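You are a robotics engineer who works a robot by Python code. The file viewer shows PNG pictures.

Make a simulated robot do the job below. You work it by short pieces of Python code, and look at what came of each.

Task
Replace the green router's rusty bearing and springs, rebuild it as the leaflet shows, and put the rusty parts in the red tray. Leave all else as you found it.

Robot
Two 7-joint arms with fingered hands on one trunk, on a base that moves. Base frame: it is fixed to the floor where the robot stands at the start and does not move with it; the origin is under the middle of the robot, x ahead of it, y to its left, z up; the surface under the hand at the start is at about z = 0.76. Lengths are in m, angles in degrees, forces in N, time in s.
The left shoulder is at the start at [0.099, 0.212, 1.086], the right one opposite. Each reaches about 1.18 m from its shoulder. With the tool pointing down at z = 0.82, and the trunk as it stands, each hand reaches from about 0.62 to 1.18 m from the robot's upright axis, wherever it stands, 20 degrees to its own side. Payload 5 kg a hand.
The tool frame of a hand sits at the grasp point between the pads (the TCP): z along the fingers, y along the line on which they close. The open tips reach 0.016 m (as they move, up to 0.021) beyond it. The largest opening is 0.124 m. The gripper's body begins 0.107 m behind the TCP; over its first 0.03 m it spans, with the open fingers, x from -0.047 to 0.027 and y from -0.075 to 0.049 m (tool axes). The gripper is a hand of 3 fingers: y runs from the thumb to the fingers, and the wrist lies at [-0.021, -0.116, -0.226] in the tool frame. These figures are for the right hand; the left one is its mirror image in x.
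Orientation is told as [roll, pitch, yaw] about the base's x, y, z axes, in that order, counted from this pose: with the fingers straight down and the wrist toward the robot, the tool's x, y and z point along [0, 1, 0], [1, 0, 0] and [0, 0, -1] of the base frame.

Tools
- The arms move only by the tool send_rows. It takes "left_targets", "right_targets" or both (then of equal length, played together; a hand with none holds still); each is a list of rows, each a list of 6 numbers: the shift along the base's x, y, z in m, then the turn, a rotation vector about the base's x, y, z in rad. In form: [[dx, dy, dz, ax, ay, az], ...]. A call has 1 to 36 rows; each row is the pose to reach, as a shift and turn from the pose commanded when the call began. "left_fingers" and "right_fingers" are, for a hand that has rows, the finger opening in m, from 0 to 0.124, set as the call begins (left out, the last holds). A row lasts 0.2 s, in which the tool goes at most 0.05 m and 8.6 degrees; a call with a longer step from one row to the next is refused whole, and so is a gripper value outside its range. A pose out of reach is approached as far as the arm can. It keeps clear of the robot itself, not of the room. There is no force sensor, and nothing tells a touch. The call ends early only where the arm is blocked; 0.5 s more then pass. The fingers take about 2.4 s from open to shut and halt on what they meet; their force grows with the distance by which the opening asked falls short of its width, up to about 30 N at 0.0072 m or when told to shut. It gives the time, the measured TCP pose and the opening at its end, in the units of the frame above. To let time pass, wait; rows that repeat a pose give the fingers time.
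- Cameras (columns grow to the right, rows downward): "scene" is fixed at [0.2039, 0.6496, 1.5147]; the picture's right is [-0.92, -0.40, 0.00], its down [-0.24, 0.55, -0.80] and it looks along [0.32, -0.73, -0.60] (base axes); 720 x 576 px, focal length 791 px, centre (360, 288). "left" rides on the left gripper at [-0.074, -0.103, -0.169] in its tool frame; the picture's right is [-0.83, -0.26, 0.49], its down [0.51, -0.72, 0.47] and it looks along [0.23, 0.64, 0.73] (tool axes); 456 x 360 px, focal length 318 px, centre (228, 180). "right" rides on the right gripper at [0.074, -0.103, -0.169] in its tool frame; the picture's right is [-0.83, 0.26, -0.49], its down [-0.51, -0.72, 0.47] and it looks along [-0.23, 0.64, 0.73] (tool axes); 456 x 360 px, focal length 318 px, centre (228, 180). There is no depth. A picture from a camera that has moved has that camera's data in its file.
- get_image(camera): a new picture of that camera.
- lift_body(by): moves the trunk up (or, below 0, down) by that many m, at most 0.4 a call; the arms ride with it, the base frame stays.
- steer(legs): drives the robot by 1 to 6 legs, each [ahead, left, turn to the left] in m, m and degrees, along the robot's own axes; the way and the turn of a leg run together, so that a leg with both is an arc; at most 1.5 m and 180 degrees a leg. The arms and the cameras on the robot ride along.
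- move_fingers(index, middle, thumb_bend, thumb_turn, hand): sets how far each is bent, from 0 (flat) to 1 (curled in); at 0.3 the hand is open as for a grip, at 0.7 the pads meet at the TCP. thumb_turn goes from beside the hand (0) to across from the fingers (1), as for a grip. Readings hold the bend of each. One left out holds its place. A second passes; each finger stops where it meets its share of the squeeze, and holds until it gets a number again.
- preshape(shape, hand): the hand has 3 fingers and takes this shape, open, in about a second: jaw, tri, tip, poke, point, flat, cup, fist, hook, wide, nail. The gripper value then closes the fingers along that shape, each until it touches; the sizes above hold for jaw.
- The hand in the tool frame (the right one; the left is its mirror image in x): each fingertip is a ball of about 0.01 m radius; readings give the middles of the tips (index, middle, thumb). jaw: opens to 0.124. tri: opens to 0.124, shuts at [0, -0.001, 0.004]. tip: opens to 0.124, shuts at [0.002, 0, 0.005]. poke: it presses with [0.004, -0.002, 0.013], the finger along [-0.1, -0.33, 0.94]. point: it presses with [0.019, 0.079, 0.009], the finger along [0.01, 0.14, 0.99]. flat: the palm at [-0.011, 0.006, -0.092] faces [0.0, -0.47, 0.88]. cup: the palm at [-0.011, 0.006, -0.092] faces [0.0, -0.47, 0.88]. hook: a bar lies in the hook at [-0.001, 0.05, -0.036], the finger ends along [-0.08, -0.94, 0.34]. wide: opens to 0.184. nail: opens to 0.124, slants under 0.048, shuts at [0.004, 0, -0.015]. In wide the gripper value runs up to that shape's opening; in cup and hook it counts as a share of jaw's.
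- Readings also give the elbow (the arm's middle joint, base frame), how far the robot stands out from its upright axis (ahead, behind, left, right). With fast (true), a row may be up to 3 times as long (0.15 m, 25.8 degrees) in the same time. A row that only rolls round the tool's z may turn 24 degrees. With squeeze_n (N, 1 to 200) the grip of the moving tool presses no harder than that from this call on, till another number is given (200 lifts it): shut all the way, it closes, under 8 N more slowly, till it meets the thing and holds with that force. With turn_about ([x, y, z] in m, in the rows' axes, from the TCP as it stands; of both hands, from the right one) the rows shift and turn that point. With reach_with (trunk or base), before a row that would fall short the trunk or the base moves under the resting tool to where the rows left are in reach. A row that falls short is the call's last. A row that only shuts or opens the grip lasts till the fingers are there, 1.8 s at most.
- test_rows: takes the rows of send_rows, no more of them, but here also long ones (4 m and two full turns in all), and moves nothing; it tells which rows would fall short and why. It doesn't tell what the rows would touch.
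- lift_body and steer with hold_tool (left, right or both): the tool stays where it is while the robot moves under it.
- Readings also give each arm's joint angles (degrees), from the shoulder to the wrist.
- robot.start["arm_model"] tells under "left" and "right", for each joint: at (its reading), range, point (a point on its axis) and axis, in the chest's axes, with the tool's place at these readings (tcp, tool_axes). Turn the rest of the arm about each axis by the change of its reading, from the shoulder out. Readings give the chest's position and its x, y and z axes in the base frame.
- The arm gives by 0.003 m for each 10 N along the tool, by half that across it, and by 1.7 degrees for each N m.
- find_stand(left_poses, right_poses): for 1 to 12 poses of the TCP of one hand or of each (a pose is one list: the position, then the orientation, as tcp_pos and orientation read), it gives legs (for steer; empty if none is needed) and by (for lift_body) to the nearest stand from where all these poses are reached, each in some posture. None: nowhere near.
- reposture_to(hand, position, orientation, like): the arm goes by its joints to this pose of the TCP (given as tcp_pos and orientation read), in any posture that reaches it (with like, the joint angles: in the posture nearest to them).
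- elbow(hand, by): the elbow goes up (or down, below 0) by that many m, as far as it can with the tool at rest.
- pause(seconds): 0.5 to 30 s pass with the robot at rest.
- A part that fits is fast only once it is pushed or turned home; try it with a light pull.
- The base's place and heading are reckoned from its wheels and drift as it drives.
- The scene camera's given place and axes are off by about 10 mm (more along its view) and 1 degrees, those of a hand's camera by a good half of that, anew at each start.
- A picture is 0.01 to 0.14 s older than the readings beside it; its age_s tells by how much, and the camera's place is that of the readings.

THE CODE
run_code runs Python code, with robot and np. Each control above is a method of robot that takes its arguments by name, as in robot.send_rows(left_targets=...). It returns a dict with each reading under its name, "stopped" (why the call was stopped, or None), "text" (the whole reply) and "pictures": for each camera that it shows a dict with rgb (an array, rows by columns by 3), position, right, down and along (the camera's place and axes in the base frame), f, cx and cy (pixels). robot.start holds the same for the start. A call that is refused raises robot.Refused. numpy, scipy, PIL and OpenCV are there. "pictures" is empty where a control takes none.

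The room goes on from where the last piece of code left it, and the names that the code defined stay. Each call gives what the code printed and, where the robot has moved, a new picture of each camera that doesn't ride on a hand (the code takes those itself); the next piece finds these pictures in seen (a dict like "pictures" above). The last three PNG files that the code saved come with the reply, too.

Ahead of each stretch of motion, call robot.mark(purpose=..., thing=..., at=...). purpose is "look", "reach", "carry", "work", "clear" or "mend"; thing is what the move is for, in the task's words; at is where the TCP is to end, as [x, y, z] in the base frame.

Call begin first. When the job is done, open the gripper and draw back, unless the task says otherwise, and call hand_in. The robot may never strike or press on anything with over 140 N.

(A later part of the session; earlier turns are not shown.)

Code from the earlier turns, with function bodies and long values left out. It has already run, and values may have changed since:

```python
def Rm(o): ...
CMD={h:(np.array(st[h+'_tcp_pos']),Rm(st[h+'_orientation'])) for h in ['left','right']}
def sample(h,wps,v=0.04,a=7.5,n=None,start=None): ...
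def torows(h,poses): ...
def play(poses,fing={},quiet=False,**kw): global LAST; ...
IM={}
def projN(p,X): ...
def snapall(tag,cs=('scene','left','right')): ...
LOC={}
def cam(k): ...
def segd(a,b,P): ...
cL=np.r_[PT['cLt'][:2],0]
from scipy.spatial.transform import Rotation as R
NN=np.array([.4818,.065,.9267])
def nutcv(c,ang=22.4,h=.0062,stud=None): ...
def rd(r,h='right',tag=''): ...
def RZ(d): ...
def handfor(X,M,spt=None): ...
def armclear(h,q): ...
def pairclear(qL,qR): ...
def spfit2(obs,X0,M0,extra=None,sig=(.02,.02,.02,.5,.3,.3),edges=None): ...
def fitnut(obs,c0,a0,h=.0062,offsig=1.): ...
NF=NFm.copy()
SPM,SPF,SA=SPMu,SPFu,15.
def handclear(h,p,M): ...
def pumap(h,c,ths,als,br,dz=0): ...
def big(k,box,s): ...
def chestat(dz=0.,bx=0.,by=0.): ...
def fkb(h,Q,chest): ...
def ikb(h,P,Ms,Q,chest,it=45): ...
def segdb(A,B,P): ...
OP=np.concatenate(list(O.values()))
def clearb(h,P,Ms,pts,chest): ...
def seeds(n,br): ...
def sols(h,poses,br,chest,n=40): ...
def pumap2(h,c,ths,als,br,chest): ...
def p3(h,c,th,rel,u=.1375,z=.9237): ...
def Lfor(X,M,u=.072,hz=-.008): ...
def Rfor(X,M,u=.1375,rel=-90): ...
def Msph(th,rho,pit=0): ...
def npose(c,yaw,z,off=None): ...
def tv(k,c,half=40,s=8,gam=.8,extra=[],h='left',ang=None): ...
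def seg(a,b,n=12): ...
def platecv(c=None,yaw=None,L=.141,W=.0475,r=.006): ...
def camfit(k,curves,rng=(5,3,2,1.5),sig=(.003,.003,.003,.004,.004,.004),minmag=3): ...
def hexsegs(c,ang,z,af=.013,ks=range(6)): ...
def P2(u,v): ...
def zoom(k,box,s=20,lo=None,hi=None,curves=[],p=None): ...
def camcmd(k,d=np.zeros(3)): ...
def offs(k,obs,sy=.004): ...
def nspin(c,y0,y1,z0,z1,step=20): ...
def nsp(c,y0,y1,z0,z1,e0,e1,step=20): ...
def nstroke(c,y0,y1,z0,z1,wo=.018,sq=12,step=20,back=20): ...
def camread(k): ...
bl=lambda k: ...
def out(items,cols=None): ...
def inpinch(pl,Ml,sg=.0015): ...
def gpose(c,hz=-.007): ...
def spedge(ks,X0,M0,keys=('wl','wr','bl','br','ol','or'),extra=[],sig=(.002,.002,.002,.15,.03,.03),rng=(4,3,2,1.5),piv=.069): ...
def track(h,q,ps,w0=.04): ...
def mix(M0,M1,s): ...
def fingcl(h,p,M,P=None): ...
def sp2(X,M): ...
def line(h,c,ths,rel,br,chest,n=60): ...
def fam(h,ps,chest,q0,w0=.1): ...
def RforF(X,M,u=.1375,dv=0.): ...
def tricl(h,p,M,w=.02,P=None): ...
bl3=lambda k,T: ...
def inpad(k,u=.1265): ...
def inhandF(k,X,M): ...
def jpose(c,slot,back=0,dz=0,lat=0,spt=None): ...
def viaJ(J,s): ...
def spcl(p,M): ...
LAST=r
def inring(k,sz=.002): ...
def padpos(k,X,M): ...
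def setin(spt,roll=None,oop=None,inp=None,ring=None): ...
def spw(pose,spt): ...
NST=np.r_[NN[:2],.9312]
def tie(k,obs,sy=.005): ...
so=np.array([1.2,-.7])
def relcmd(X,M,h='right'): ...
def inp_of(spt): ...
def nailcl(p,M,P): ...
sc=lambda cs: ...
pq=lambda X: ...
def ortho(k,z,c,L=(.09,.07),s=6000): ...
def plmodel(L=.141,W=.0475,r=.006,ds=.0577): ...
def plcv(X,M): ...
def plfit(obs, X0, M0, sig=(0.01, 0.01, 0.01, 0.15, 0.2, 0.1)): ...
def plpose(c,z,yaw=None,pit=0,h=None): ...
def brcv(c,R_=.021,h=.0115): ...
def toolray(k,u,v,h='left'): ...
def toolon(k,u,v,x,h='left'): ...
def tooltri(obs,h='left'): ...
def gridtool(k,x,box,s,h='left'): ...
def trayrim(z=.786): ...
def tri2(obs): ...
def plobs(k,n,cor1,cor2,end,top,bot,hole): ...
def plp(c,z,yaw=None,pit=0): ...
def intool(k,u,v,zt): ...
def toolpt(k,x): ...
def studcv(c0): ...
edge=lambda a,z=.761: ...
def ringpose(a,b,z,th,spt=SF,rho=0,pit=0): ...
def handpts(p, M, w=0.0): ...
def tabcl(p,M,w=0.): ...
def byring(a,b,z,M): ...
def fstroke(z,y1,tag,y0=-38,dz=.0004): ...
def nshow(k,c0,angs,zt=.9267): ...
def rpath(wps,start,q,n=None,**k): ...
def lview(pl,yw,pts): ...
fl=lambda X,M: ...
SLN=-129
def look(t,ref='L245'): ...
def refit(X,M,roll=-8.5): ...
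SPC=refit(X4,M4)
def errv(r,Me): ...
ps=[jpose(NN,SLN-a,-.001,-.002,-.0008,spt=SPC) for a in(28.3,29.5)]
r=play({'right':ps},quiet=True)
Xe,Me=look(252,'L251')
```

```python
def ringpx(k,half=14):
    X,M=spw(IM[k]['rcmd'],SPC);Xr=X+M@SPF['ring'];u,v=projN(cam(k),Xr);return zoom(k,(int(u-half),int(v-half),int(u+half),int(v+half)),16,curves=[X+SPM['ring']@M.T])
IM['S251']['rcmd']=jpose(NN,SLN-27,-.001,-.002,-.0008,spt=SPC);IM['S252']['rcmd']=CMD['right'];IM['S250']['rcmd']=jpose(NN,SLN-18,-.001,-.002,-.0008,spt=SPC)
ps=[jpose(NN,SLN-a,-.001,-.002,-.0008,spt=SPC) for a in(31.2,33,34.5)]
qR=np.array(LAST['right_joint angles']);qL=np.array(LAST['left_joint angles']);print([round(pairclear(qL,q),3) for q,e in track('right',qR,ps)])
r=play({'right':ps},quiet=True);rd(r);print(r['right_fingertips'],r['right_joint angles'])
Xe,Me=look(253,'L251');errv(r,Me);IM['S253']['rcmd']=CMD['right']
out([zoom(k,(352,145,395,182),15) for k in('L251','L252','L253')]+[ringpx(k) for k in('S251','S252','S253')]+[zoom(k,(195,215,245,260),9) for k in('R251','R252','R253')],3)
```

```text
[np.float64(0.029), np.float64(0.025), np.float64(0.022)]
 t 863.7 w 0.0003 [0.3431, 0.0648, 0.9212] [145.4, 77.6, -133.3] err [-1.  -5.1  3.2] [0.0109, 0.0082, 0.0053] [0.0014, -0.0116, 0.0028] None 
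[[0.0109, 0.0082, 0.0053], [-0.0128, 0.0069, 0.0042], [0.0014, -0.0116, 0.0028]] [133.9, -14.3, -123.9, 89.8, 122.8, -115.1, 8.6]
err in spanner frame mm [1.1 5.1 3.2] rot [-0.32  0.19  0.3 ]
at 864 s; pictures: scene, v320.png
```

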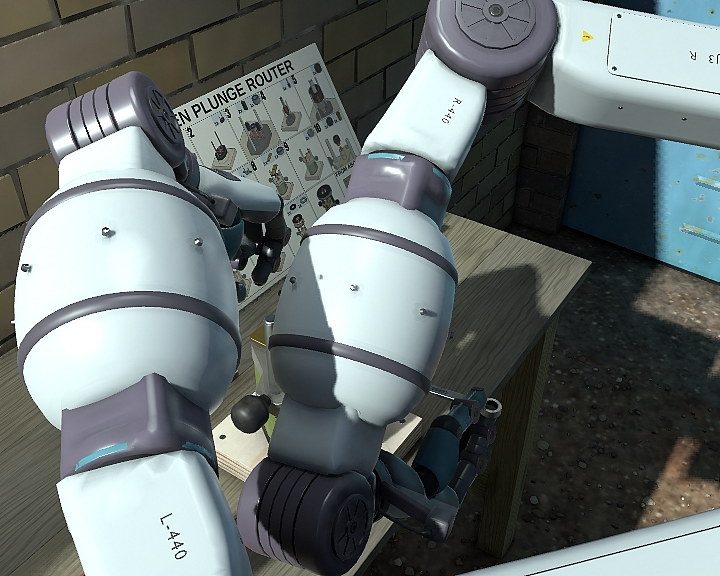

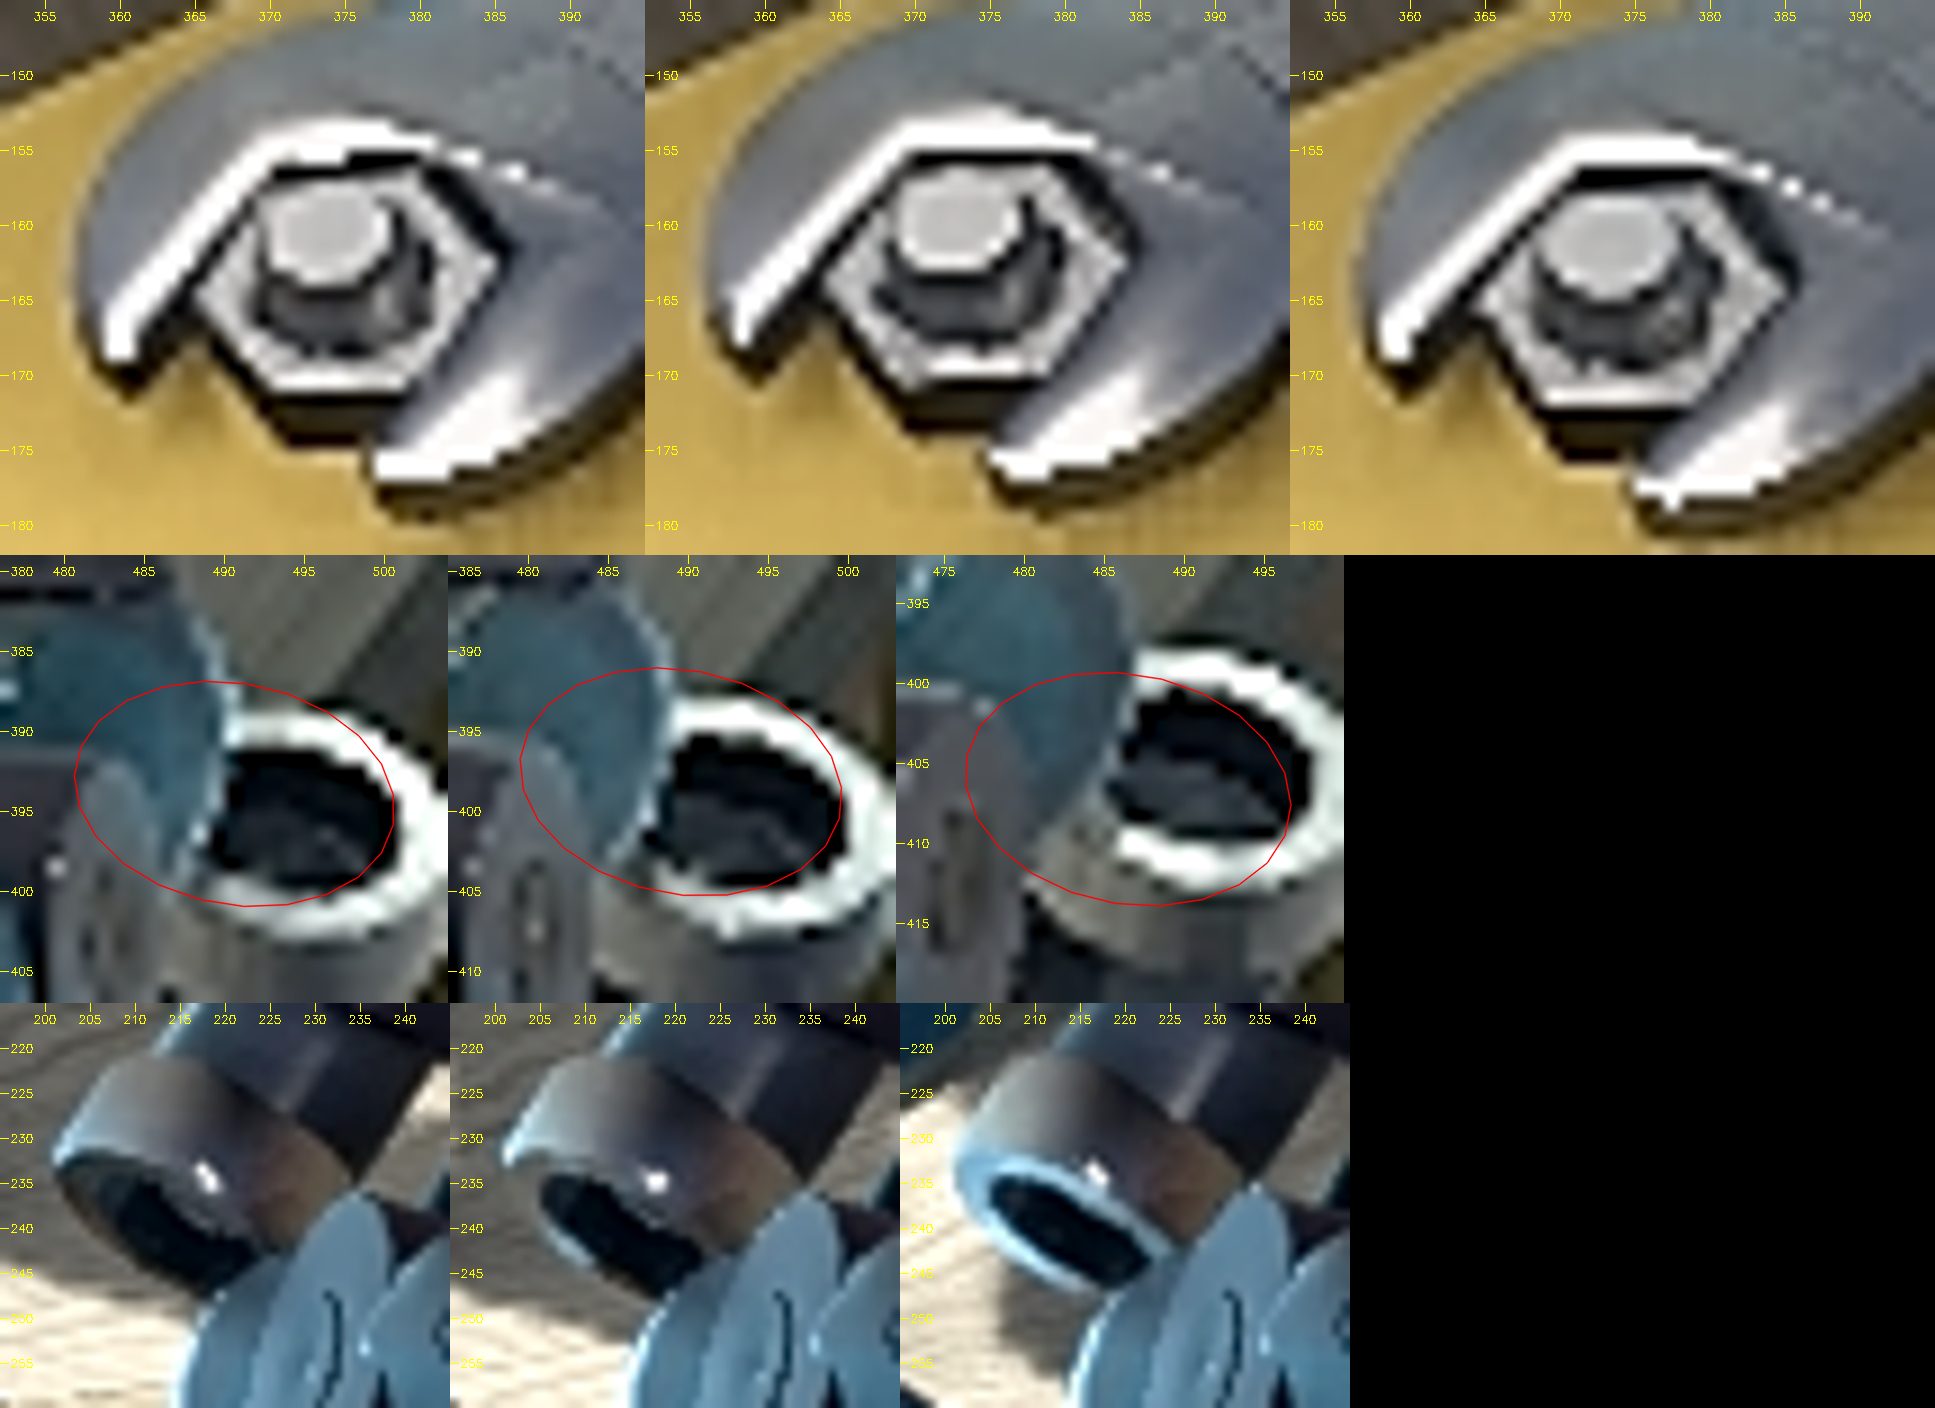

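```python
SLF=10.
def jw(x,y,z,th,spt=None): return handfor(np.array([x,y,z]),RZ(th),spt or SPC)
off=[jpose(NN,s,b,dz,lat,spt=SPC) for s,b,dz,lat in((-161.5,-.0005,-.002,-.0005),(-159.5,0,-.001,0),(-159.5,.005,0,0),(-159.5,.013,.001,0),(-159.5,.022,.005,0))]
wps=[jw(.455,.045,.955,-172),jw(.49,-.06,.965,-163),jw(.60,-.15,.97,-150),jw(.66,-.13,.97,-115),jw(.655,-.07,.965,-70),jw(.635,0,.955,-30),jpose(NF,SLF,.028,.013,spt=SPC)]
ps=sample('right',wps,start=off[-1],v=.045,a=8)
LW4=(np.array([.632,.085,.995]),Rm([0,0,-92]))
qR=np.array(LAST['right_joint angles']);qL=np.array(LAST['left_joint angles']);qL4=track('left',qL,[LW4])[0][0]
for (a,b),(q,e) in zip(off+ps,track('right',qR,off+ps)):
    X_,M_=spw((a,b),SPC);print(a.round(3),round(e,4),q.round(),'pair',round(pairclear(qL,q),3),round(pairclear(qL4,q),3),'sp',round(segd(X_-M_[:,0]*.005,X_+M_[:,0]*.15,OP).min()-.012,3),'arm',round(armclear('right',q),3),round(tricl('right',a,b,0),3))
print(len(off+ps),lview(LW4[0],-92,[NF,NF+[.03,.005,0]]))
```

```text
[0.344 0.065 0.918] 0.0 [ 139.  -18. -129.   90.  126. -110.    5.] pair 0.027 0.036 sp -0.006 arm 0.081 0.1
[0.343 0.059 0.919] 0.0 [ 139.  -18. -129.   92.  125. -109.    4.] pair 0.031 0.04 sp -0.005 arm 0.082 0.099
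[0.339 0.057 0.92 ] 0.0 [ 140.  -18. -129.   93.  125. -109.    4.] pair 0.033 0.042 sp -0.003 arm 0.083 0.104
[0.331 0.055 0.921] 0.0 [ 140.  -18. -128.   94.  125. -109.    5.] pair 0.037 0.046 sp -0.001 arm 0.084 0.111
[0.323 0.052 0.925] 0.0 [ 140.  -17. -128.   96.  126. -108.    6.] pair 0.041 0.05 sp 0.004 arm 0.088 0.119
[0.318 0.036 0.945] 0.0 [ 144.  -16. -127.  100.  126. -107.    6.] pair 0.048 0.054 sp 0.02 arm 0.105 0.124
[ 0.329 -0.005  0.952] 0.0 [ 146.  -13. -129.  105.  123. -105.    4.] pair 0.071 0.078 sp 0.027 arm 0.089 0.116
[ 0.341 -0.047  0.955] 0.0 [ 148.  -10. -130.  110.  118. -104.    2.] pair 0.083 0.105 sp 0.035 arm 0.079 0.107
[ 0.354 -0.089  0.958] 0.0 [ 149.   -5. -132.  115.  113. -103.    0.] pair 0.101 0.123 sp 0.043 arm 0.074 0.109
[ 0.384 -0.121  0.96 ] 0.0 [ 149.   -2. -134.  116.  107. -104.   -4.] pair 0.111 0.132 sp 0.046 arm 0.06 0.098
[ 0.415 -0.152  0.961] 0.0 [ 149.    2. -135.  117.  100. -104.   -8.] pair 0.104 0.135 sp 0.06 arm 0.051 0.083
[ 0.447 -0.183  0.962] 0.0 [ 148.    7. -136.  118.   93. -105.  -12.] pair 0.103 0.134 sp 0.085 arm 0.044 0.07
[ 0.478 -0.213  0.964] 0.0 [ 148.   12. -137.  118.   85. -106.  -18.] pair 0.092 0.124 sp 0.113 arm 0.038 0.074
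[ 0.504 -0.222  0.964] 0.0 [ 147.   15. -136.  120.   76. -106.  -23.] pair 0.101 0.133 sp 0.117 arm 0.04 0.075
[ 0.531 -0.231  0.964] 0.0 [ 146.   19. -135.  122.   66. -106.  -30.] pair 0.112 0.143 sp 0.111 arm 0.044 0.082
[ 0.557 -0.24   0.964] 0.0 [ 144.   24. -134.  123.   55. -105.  -38.] pair 0.124 0.155 sp 0.103 arm 0.052 0.095
[ 0.584 -0.248  0.964] 0.0 [ 141.   31. -131.  125.   43. -104.  -47.] pair 0.139 0.168 sp 0.097 arm 0.063 0.077
[ 0.605 -0.247  0.963] 0.0 [ 137.   37. -126.  126.   33. -101.  -58.] pair 0.154 0.182 sp 0.093 arm 0.072 0.063
[ 0.622 -0.238  0.962] 0.0 [ 132.   42. -121.  127.   25.  -96.  -67.] pair 0.167 0.194 sp 0.092 arm 0.072 0.052
[ 0.64  -0.23   0.961] 0.0 [ 128.   47. -116.  127.   19.  -90.  -75.] pair 0.179 0.206 sp 0.091 arm 0.061 0.043
[ 0.657 -0.221  0.96 ] 0.0 [ 125.   50. -113.  126.   15.  -81.  -83.] pair 0.192 0.217 sp 0.094 arm 0.049 0.038
[ 0.675 -0.213  0.96 ] 0.0 [ 123.   53. -110.  125.   12.  -71.  -89.] pair 0.204 0.227 sp 0.097 arm 0.037 0.036
[ 0.692 -0.204  0.959] 0.0 [ 121.   56. -108.  123.   12.  -61.  -95.] pair 0.216 0.233 sp 0.093 arm 0.026 0.032
[ 0.704 -0.182  0.957] 0.0 [ 120.   56. -106.  121.   12.  -51. -100.] pair 0.217 0.227 sp 0.077 arm 0.023 0.027
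[ 0.715 -0.157  0.955] 0.0 [ 119.   56. -105.  118.   14.  -42. -106.] pair 0.21 0.218 sp 0.063 arm 0.026 0.028
[ 0.726 -0.132  0.953] 0.0 [ 120.   55. -106.  114.   18.  -33. -112.] pair 0.203 0.208 sp 0.051 arm 0.034 0.042
[ 0.737 -0.107  0.951] 0.0 [ 122.   53. -108.  110.   23.  -23. -119.] pair 0.196 0.199 sp 0.043 arm 0.046 0.063
[ 0.748 -0.082  0.949] 0.0 [ 126.   50. -114.  105.   29.  -13. -125.] pair 0.191 0.191 sp 0.038 arm 0.056 0.076
[ 0.753 -0.051  0.945] 0.0 [ 131.   45. -122.  101.   33.   -2. -128.] pair 0.181 0.178 sp 0.027 arm 0.067 0.071
[ 0.756 -0.017  0.94 ] 0.0 [ 134.   39. -127.   95.   28.    8. -122.] pair 0.17 0.166 sp 0.017 arm 0.077 0.071
[0.759 0.017 0.935] 0.0 [ 133.   35. -127.   89.   17.   17. -113.] pair 0.162 0.155 sp 0.012 arm 0.073 0.07
[0.761 0.033 0.933] 0.0 [ 130.   34. -123.   86.    7.   20. -106.] pair 0.159 0.151 sp 0.008 arm 0.074 0.074
32 ([[283.0, 214.0], [256.0, 236.0]], array([0.562, 0.191, 1.164]))
at 864 s; pictures: none, as the robot has not moved
```

```python
wps=[jw(.455,.045,.955,-172),jw(.49,-.06,.975,-163),jw(.60,-.14,.99,-150),jw(.66,-.13,.99,-115),jw(.655,-.07,.98,-70),jw(.635,0,.96,-30),jpose(NF,SLF,.028,.013,spt=SPC)]
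ps=sample('right',wps,start=off[-1],v=.045,a=8);print(len(off+ps))
r=robot.test_rows(right_targets=torows('right',off+ps));print(r['text'][:700]);print([k for k in r])
turn=[jpose(NF,s,0,0,spt=SPC) for s in(10,0,-10,-20,-26)]
r=robot.test_rows(right_targets=torows('right',(off+ps)[::2]+[ps[-1]]+turn));print(r['text'][:400])
for br in(1,-1):
    print(br,[np.round(x,2) for x in sols('right',[turn[0],turn[2],turn[4]],br,(np.array(LAST['chest position']),np.array(LAST['chest axes']).T))])
```

```text
32
every row is in reach
right fingertips at the last pose, as now bent (base frame): [[0.774, 0.036, 0.93], [0.75, 0.041, 0.929], [0.76, 0.034, 0.948]]
['stopped', 'text', 'every row is in reach', 'right fingertips at the last pose, as now bent (base frame)', 'pictures']
every row is in reach
right fingertips at the last pose, as now bent (base frame): [[0.708, -0.054, 0.917], [0.692, -0.036, 0.916], [0.696, -0.048, 0.935]]
1 [array([52.98, 38.36, 16.31]), array([[ 106.24,   42.09,  -88.51,   91.02,  -57.3 ,   26.73,  -58.83],
       [  96.53,   48.04,  -78.62,  105.64, -121.12,   24.6 ,    6.7 ],
       [  69.18,   40.85,  -46.61,  115.47, -147.69,   48.02,   18.31]]), array([0.07, 0.07, 0.04]), array([[ 0.33, -0.51,  1.07],
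       [ 0.28, -0.54,  1.03],
       [ 0.21, -0.5 ,  0.88]])]
-1 [array([46.41, 32.62, 28.53]), array([[ 100.78,   41.7 ,  -80.52,   91.01,  114.81,  -30.6 ,  125.59],
       [ 123.7 ,   45.88, -114.38,  105.65,   22.11,  -10.18, -120.91],
       [ 114.56,   49.74, -103.86,  115.47,   12.82,  -33.34, -111.15]]), array([0.07, 0.07, 0.04]), array([[ 0.32, -0.5 ,  1.04],
       [ 0.32, -0.53,  1.16],
       [ 0.29, -0.55,  1.12]])]
at 864 s; pictures: scene
```

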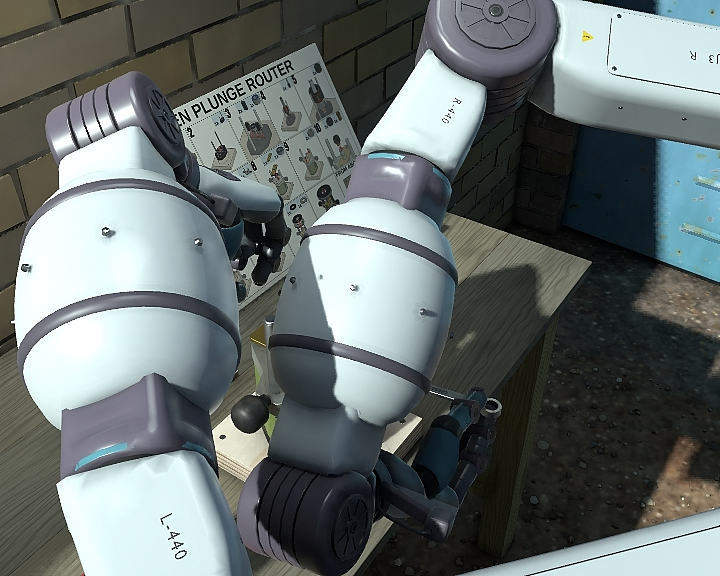

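```python
robot.mark(purpose='clear',thing='near plate nut',at=[float(v) for v in off[-1][0]])
r=play({'right':off},quiet=True);rd(r);print(r['right_fingertips'])
Xe,Me=look(254,'L251');errv(r,Me)
out([zoom('L254',(345,115,440,190),11,curves=sp2(Xe,Me)),zoom('L254',(352,145,395,182),20),zoom('R254',(360,305,456,360),10,curves=sp2(Xe,Me)),zoom('R254',(195,215,245,260),12)],2)
```

```text
t 865.2 w 0.0003 [0.3232, 0.051, 0.9292] [143.8, 77.9, -131.3] err [ 0.4 -0.5  4.2] [0.0112, 0.0078, 0.0046] [-0.0006, -0.0107, 0.003] None 
[[0.0112, 0.0078, 0.0046], [-0.0122, 0.008, 0.0034], [-0.0006, -0.0107, 0.003]]
err in spanner frame mm [-0.4  0.6  4.2] rot [ 0.11  0.23 -0.13]
at 865 s; pictures: scene, v321.png
```

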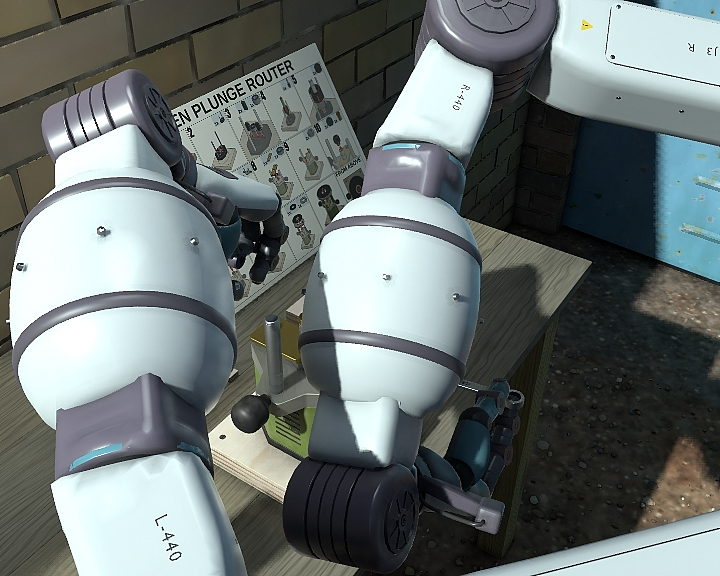

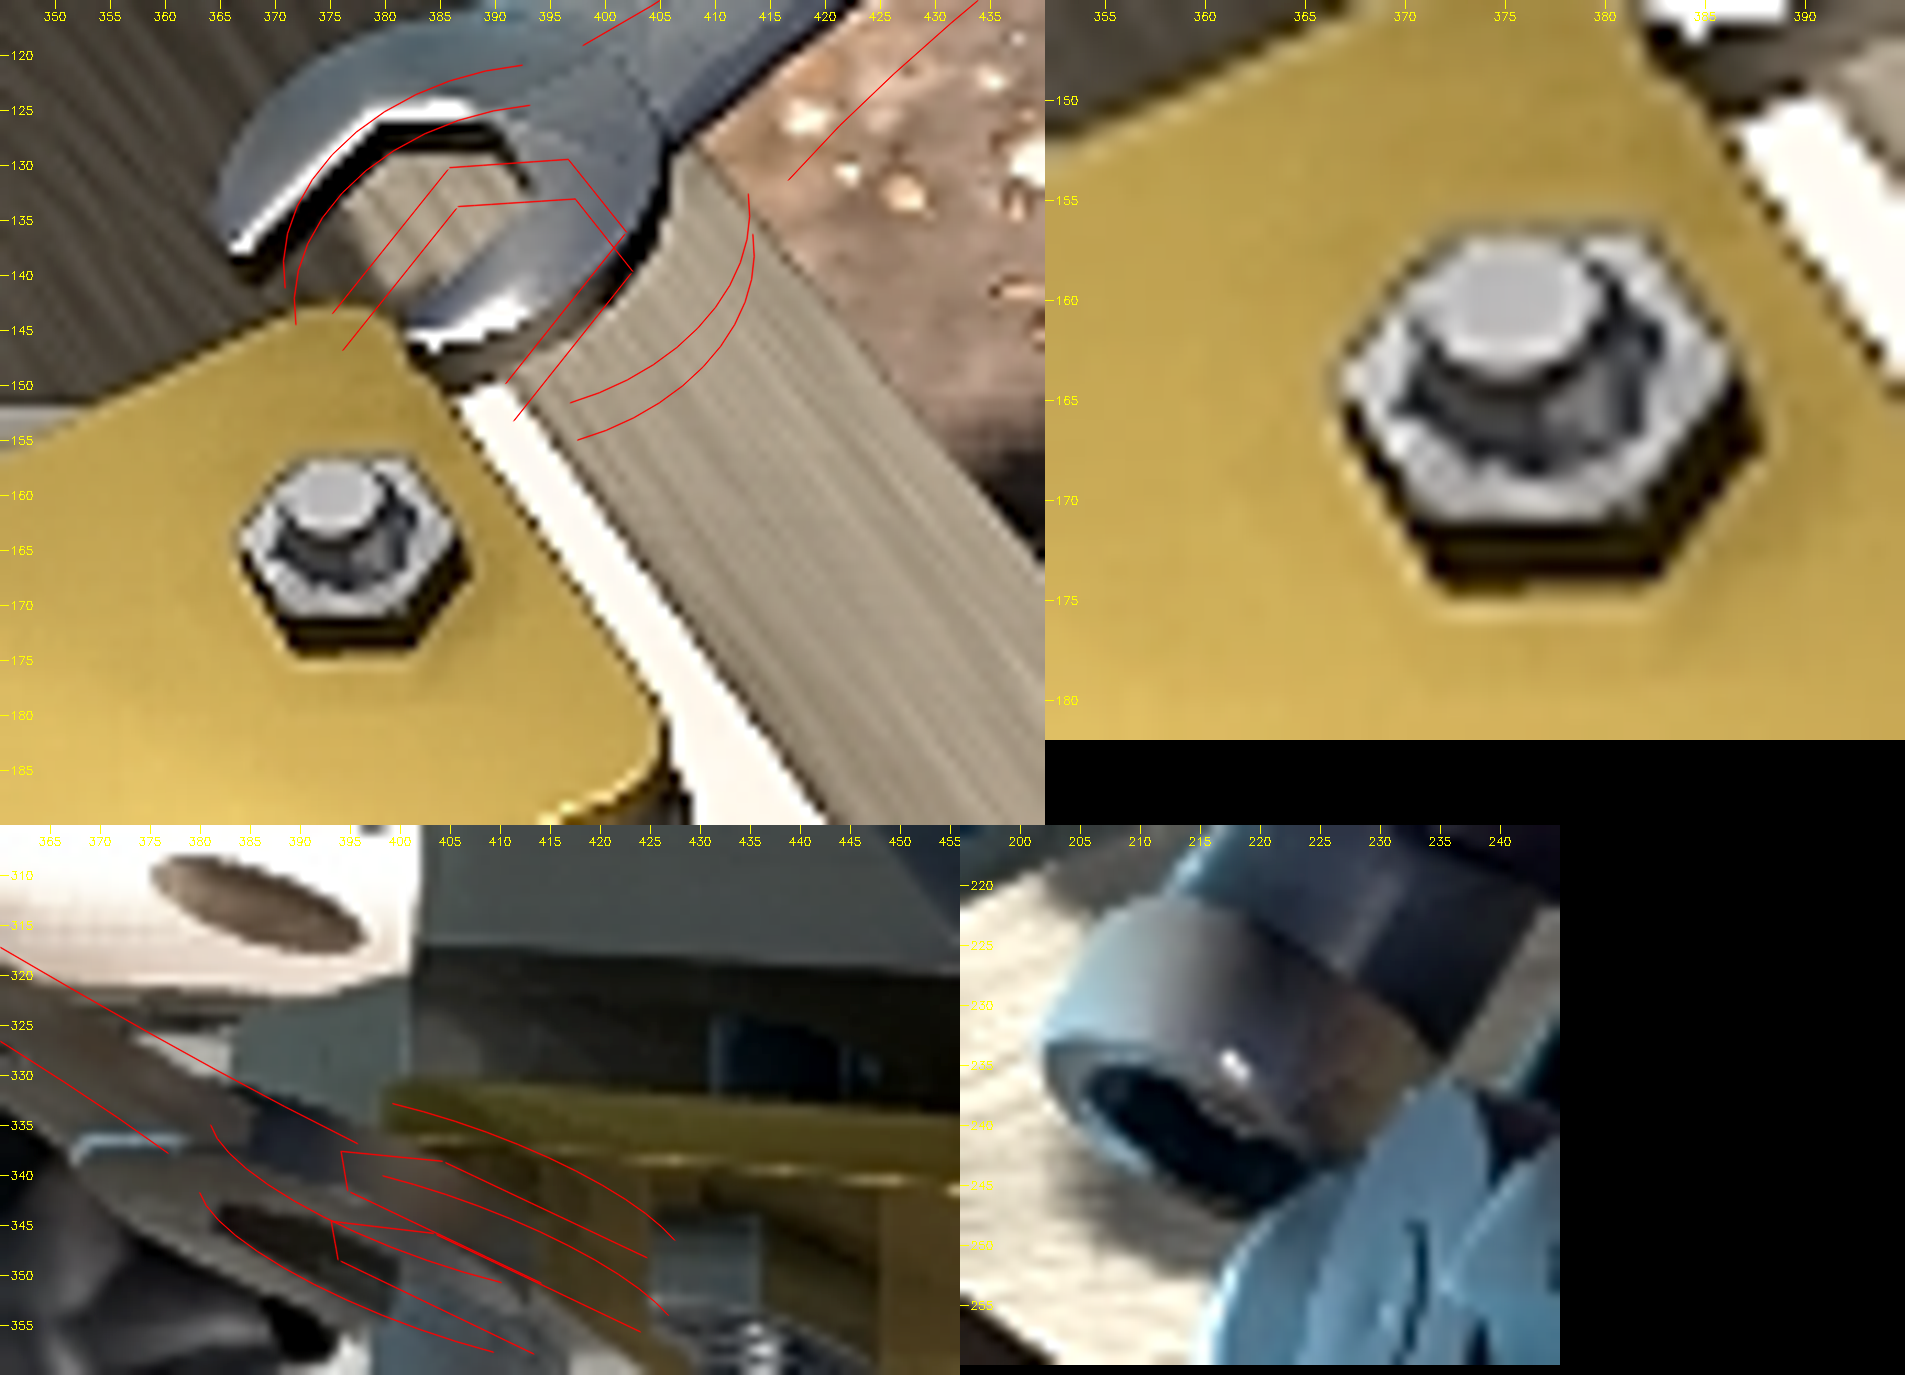

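```python
SPC=setin(SPC,inp=5.5,oop=7.5)
wps=[jw(.455,.045,.955,-174),jw(.49,-.06,.975,-163),jw(.60,-.14,.99,-150),jw(.66,-.13,.99,-115),jw(.655,-.07,.98,-70),jw(.635,0,.96,-30),jpose(NF,SLF,.029,.014,spt=SPC)]
ps=sample('right',wps,v=.045,a=8)
pl=sample('left',[LW4],n=6);pl+=[pl[-1]]*(len(ps)-6)
robot.mark(purpose='carry',thing='spanner to the far plate nut',at=[float(v) for v in jpose(NF,SLF,0,0,spt=SPC)[0]])
r=play({'right':ps,'left':pl},quiet=True);rd(r);print(r['right_fingertips'],r['right_joint angles'],r['right_elbow'])
snapall(255);LOC['R255']=camread('R255');LOC['L255']=camread('L255')
Xe,Me=spw(CMD['right'],SPC);cv1=nutcv(NF,40,stud=.9312)
out([zoom('L255',(200,180,320,280),8,curves=sp2(Xe,Me)+cv1),zoom('R255',(350,290,456,360),9,curves=sp2(Xe,Me)+cv1),zoom('S255',(200,280,310,370),9,curves=sc(sp2(Xe,Me))),zoom('R255',(195,215,245,260),14,curves=sp2(Xe,Me))],2)
```

```text
t 871.2 w 0.0001 [0.7619, 0.0314, 0.9398] [145.0, 78.6, 43.6] err [-0.2 -0.5  5.7] [0.0119, 0.0061, 0.0042] [-0.0006, -0.0107, 0.003] None 
[[0.0119, 0.0061, 0.0042], [-0.0116, 0.0082, 0.004], [-0.0006, -0.0107, 0.003]] [130.0, 33.7, -123.2, 83.1, 3.9, 26.7, -104.0] [0.3755, -0.452, 1.2083]
at 871 s; pictures: scene, v322.png
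```

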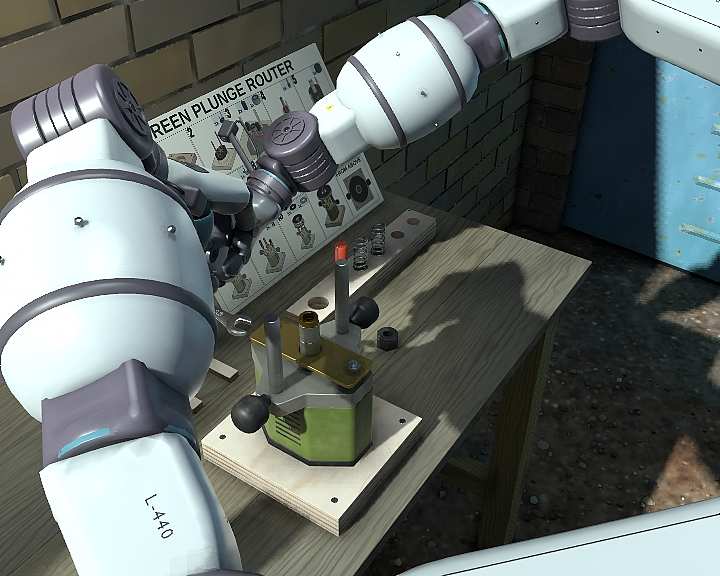

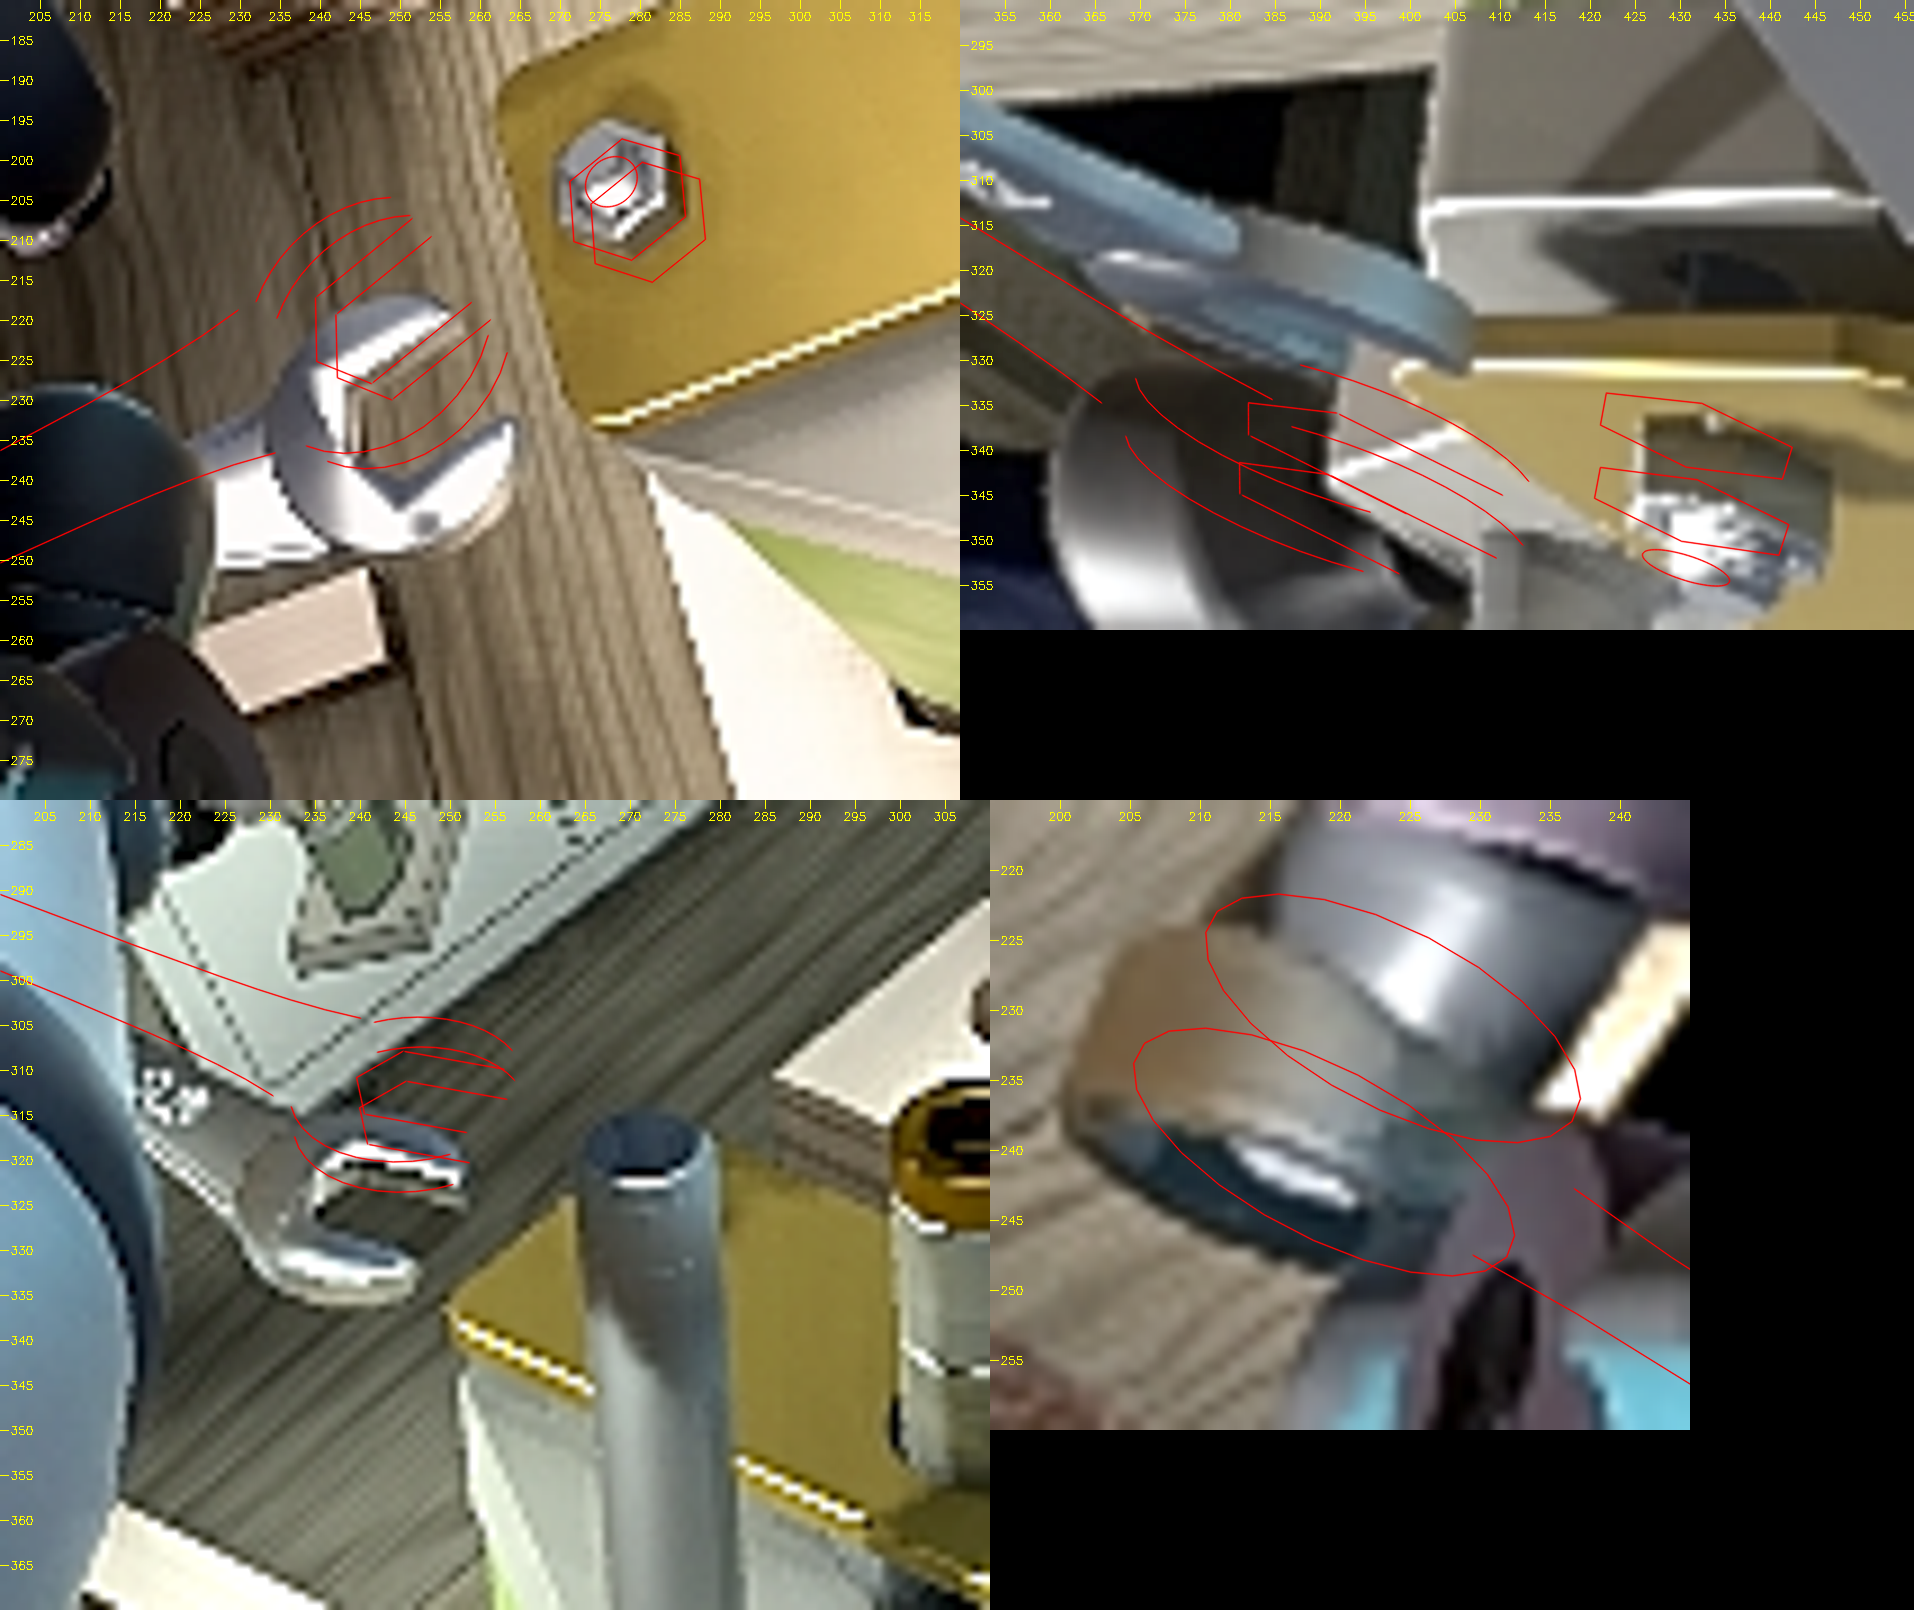

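```python
out([zoom('L255',(262,187,292,217),24),zoom('L255',(230,212,270,252),20,hi=255),zoom('R255',(365,305,456,360),12,hi=255)],2)
tie('L255',[(NST,(407,140))]) if False else None
out([big('L255',(228,60,456,300),4)])
```

```text
at 871 s; pictures: v323.png, v324.png
```

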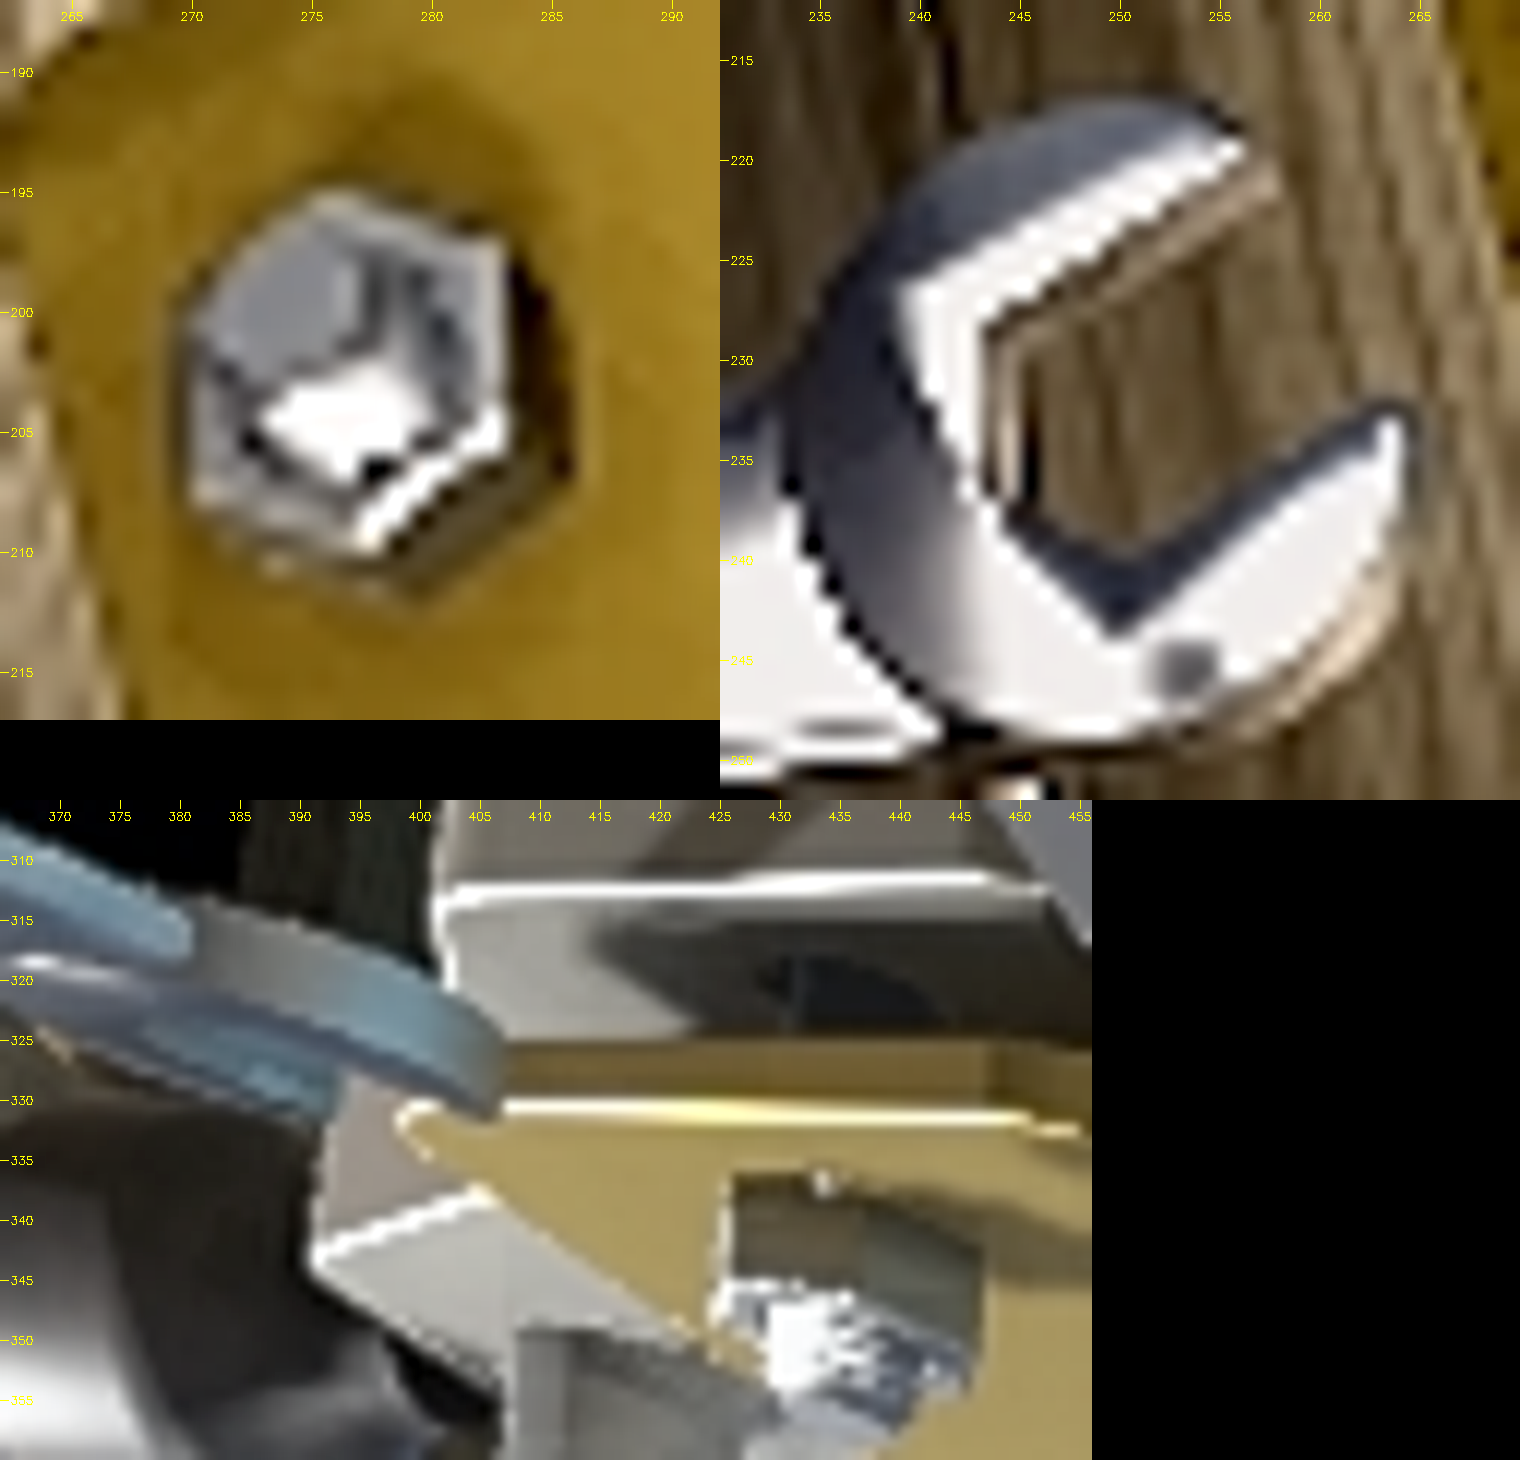

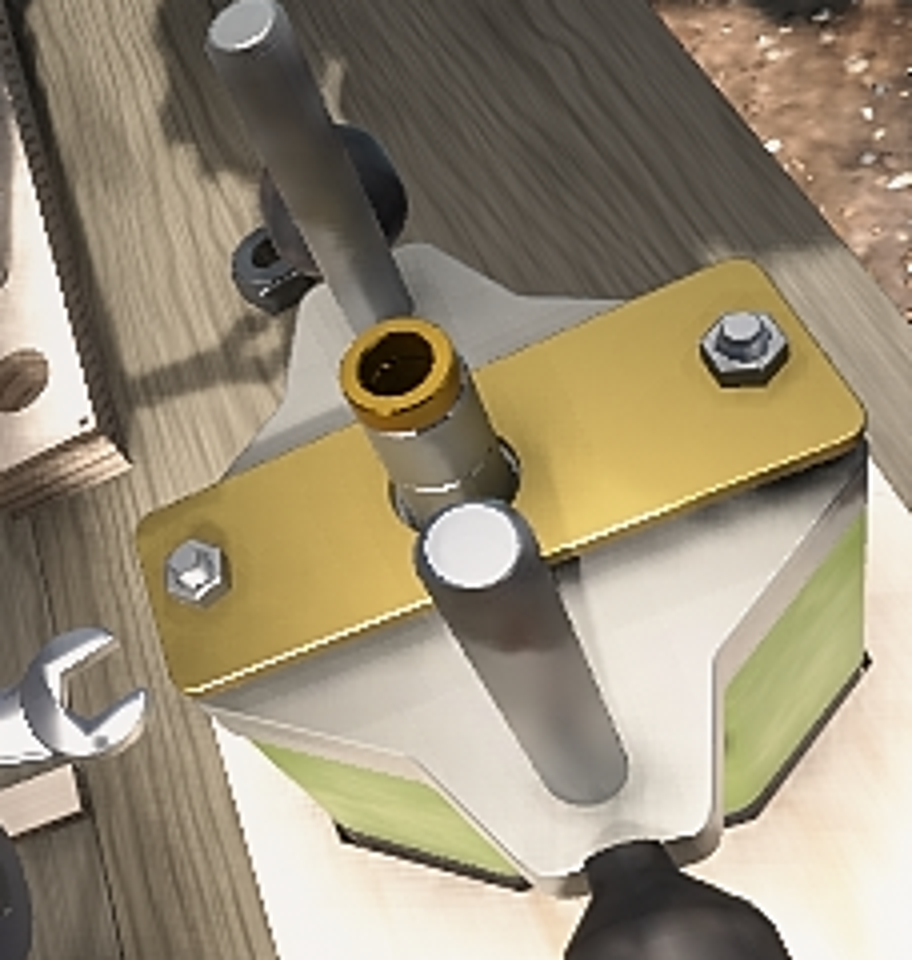

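```python
tie('L255',[(NF,(276.6,202.5))]);tie('R255',[(NF,(435.5,350))])
cf,af=fitnut({'L255':{'top':[(276.2,195),(283,197.2),(283.2,205.3),(277.3,210),(270,207.7),(269.8,200)],'bot':[(286,207.7),(279.7,212.5)]},'R255':{'bot':[(425.8,336.3),(437,337.3),(447,343)],'top':[(425,345),(436.7,346.3)]}},NF,40)
sf=projN(cam('S255'),cL.tolist()[:2]+[1.005]) if False else None
obs=[('L255','tl',263.5,232.5,1.),('L255','tr',256.5,219.3,1.),('L255','cl',249.7,240,.8),('L255','cr',242.8,228.3,.7),('L255','apex',243.7,237,.7),('R255','tr',406.3,331.7,.7),('R255','tl',393,331.7,.8),('R255','ring',212.5,243,.8),('S255','tr',250.3-so[0],321-so[1],1.5),('S255','tl',245.5-so[0],331.3-so[1],1.5)]
X4,M4=spfit2(obs,Xe,Me,sig=(.02,.02,.02,.05,.3,.3));S_=relcmd(X4,M4);print(inp_of(S_),S_[0]+S_[1]@[.1495,0,-.00275])
cv1=nutcv(NF,af,stud=.9312)
out([zoom('L255',(225,190,295,255),13,curves=sp2(X4,M4)+cv1),zoom('R255',(360,300,456,360),10,curves=sp2(X4,M4)+cv1),zoom('S255',(210,300,280,345),12,curves=sc(sp2(X4,M4))),zoom('R255',(195,215,245,260),12,curves=sp2(X4,M4))],2)
```

```text
L255 hand offset mm [-0.2  1.6 -1.1] [ 0.22 -0.04 -0.09] res [0.4 0.6]
R255 hand offset mm [ 1.7  1.2 -0.8] [-0.01 -0.21 -0.32] res [-0.4 -0.3]
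5.0 [0.5962 0.0469 0.9266] 38.2 [ 0.3 -0.1 -0.3  0.1]
res [ 0.3 -1.1 -1.  -0.   0.3  0.4 -0.2  0.9 -0.7 -0.4 -1.8 -0.9  1.3  0.8  1.2  0.5  0.7  0.7  0.7 -0.5] sd [0.0003 0.0003 0.0003 0.035  0.0066 0.0149]
X [0.6292 0.0585 0.9259] roll,pitch,yaw [-3.2 -6.2 -5.7]
[-11.6813   1.2609   5.7753] [ 0.0131 -0.0013  0.015 ]
at 871 s; pictures: v325.png
```

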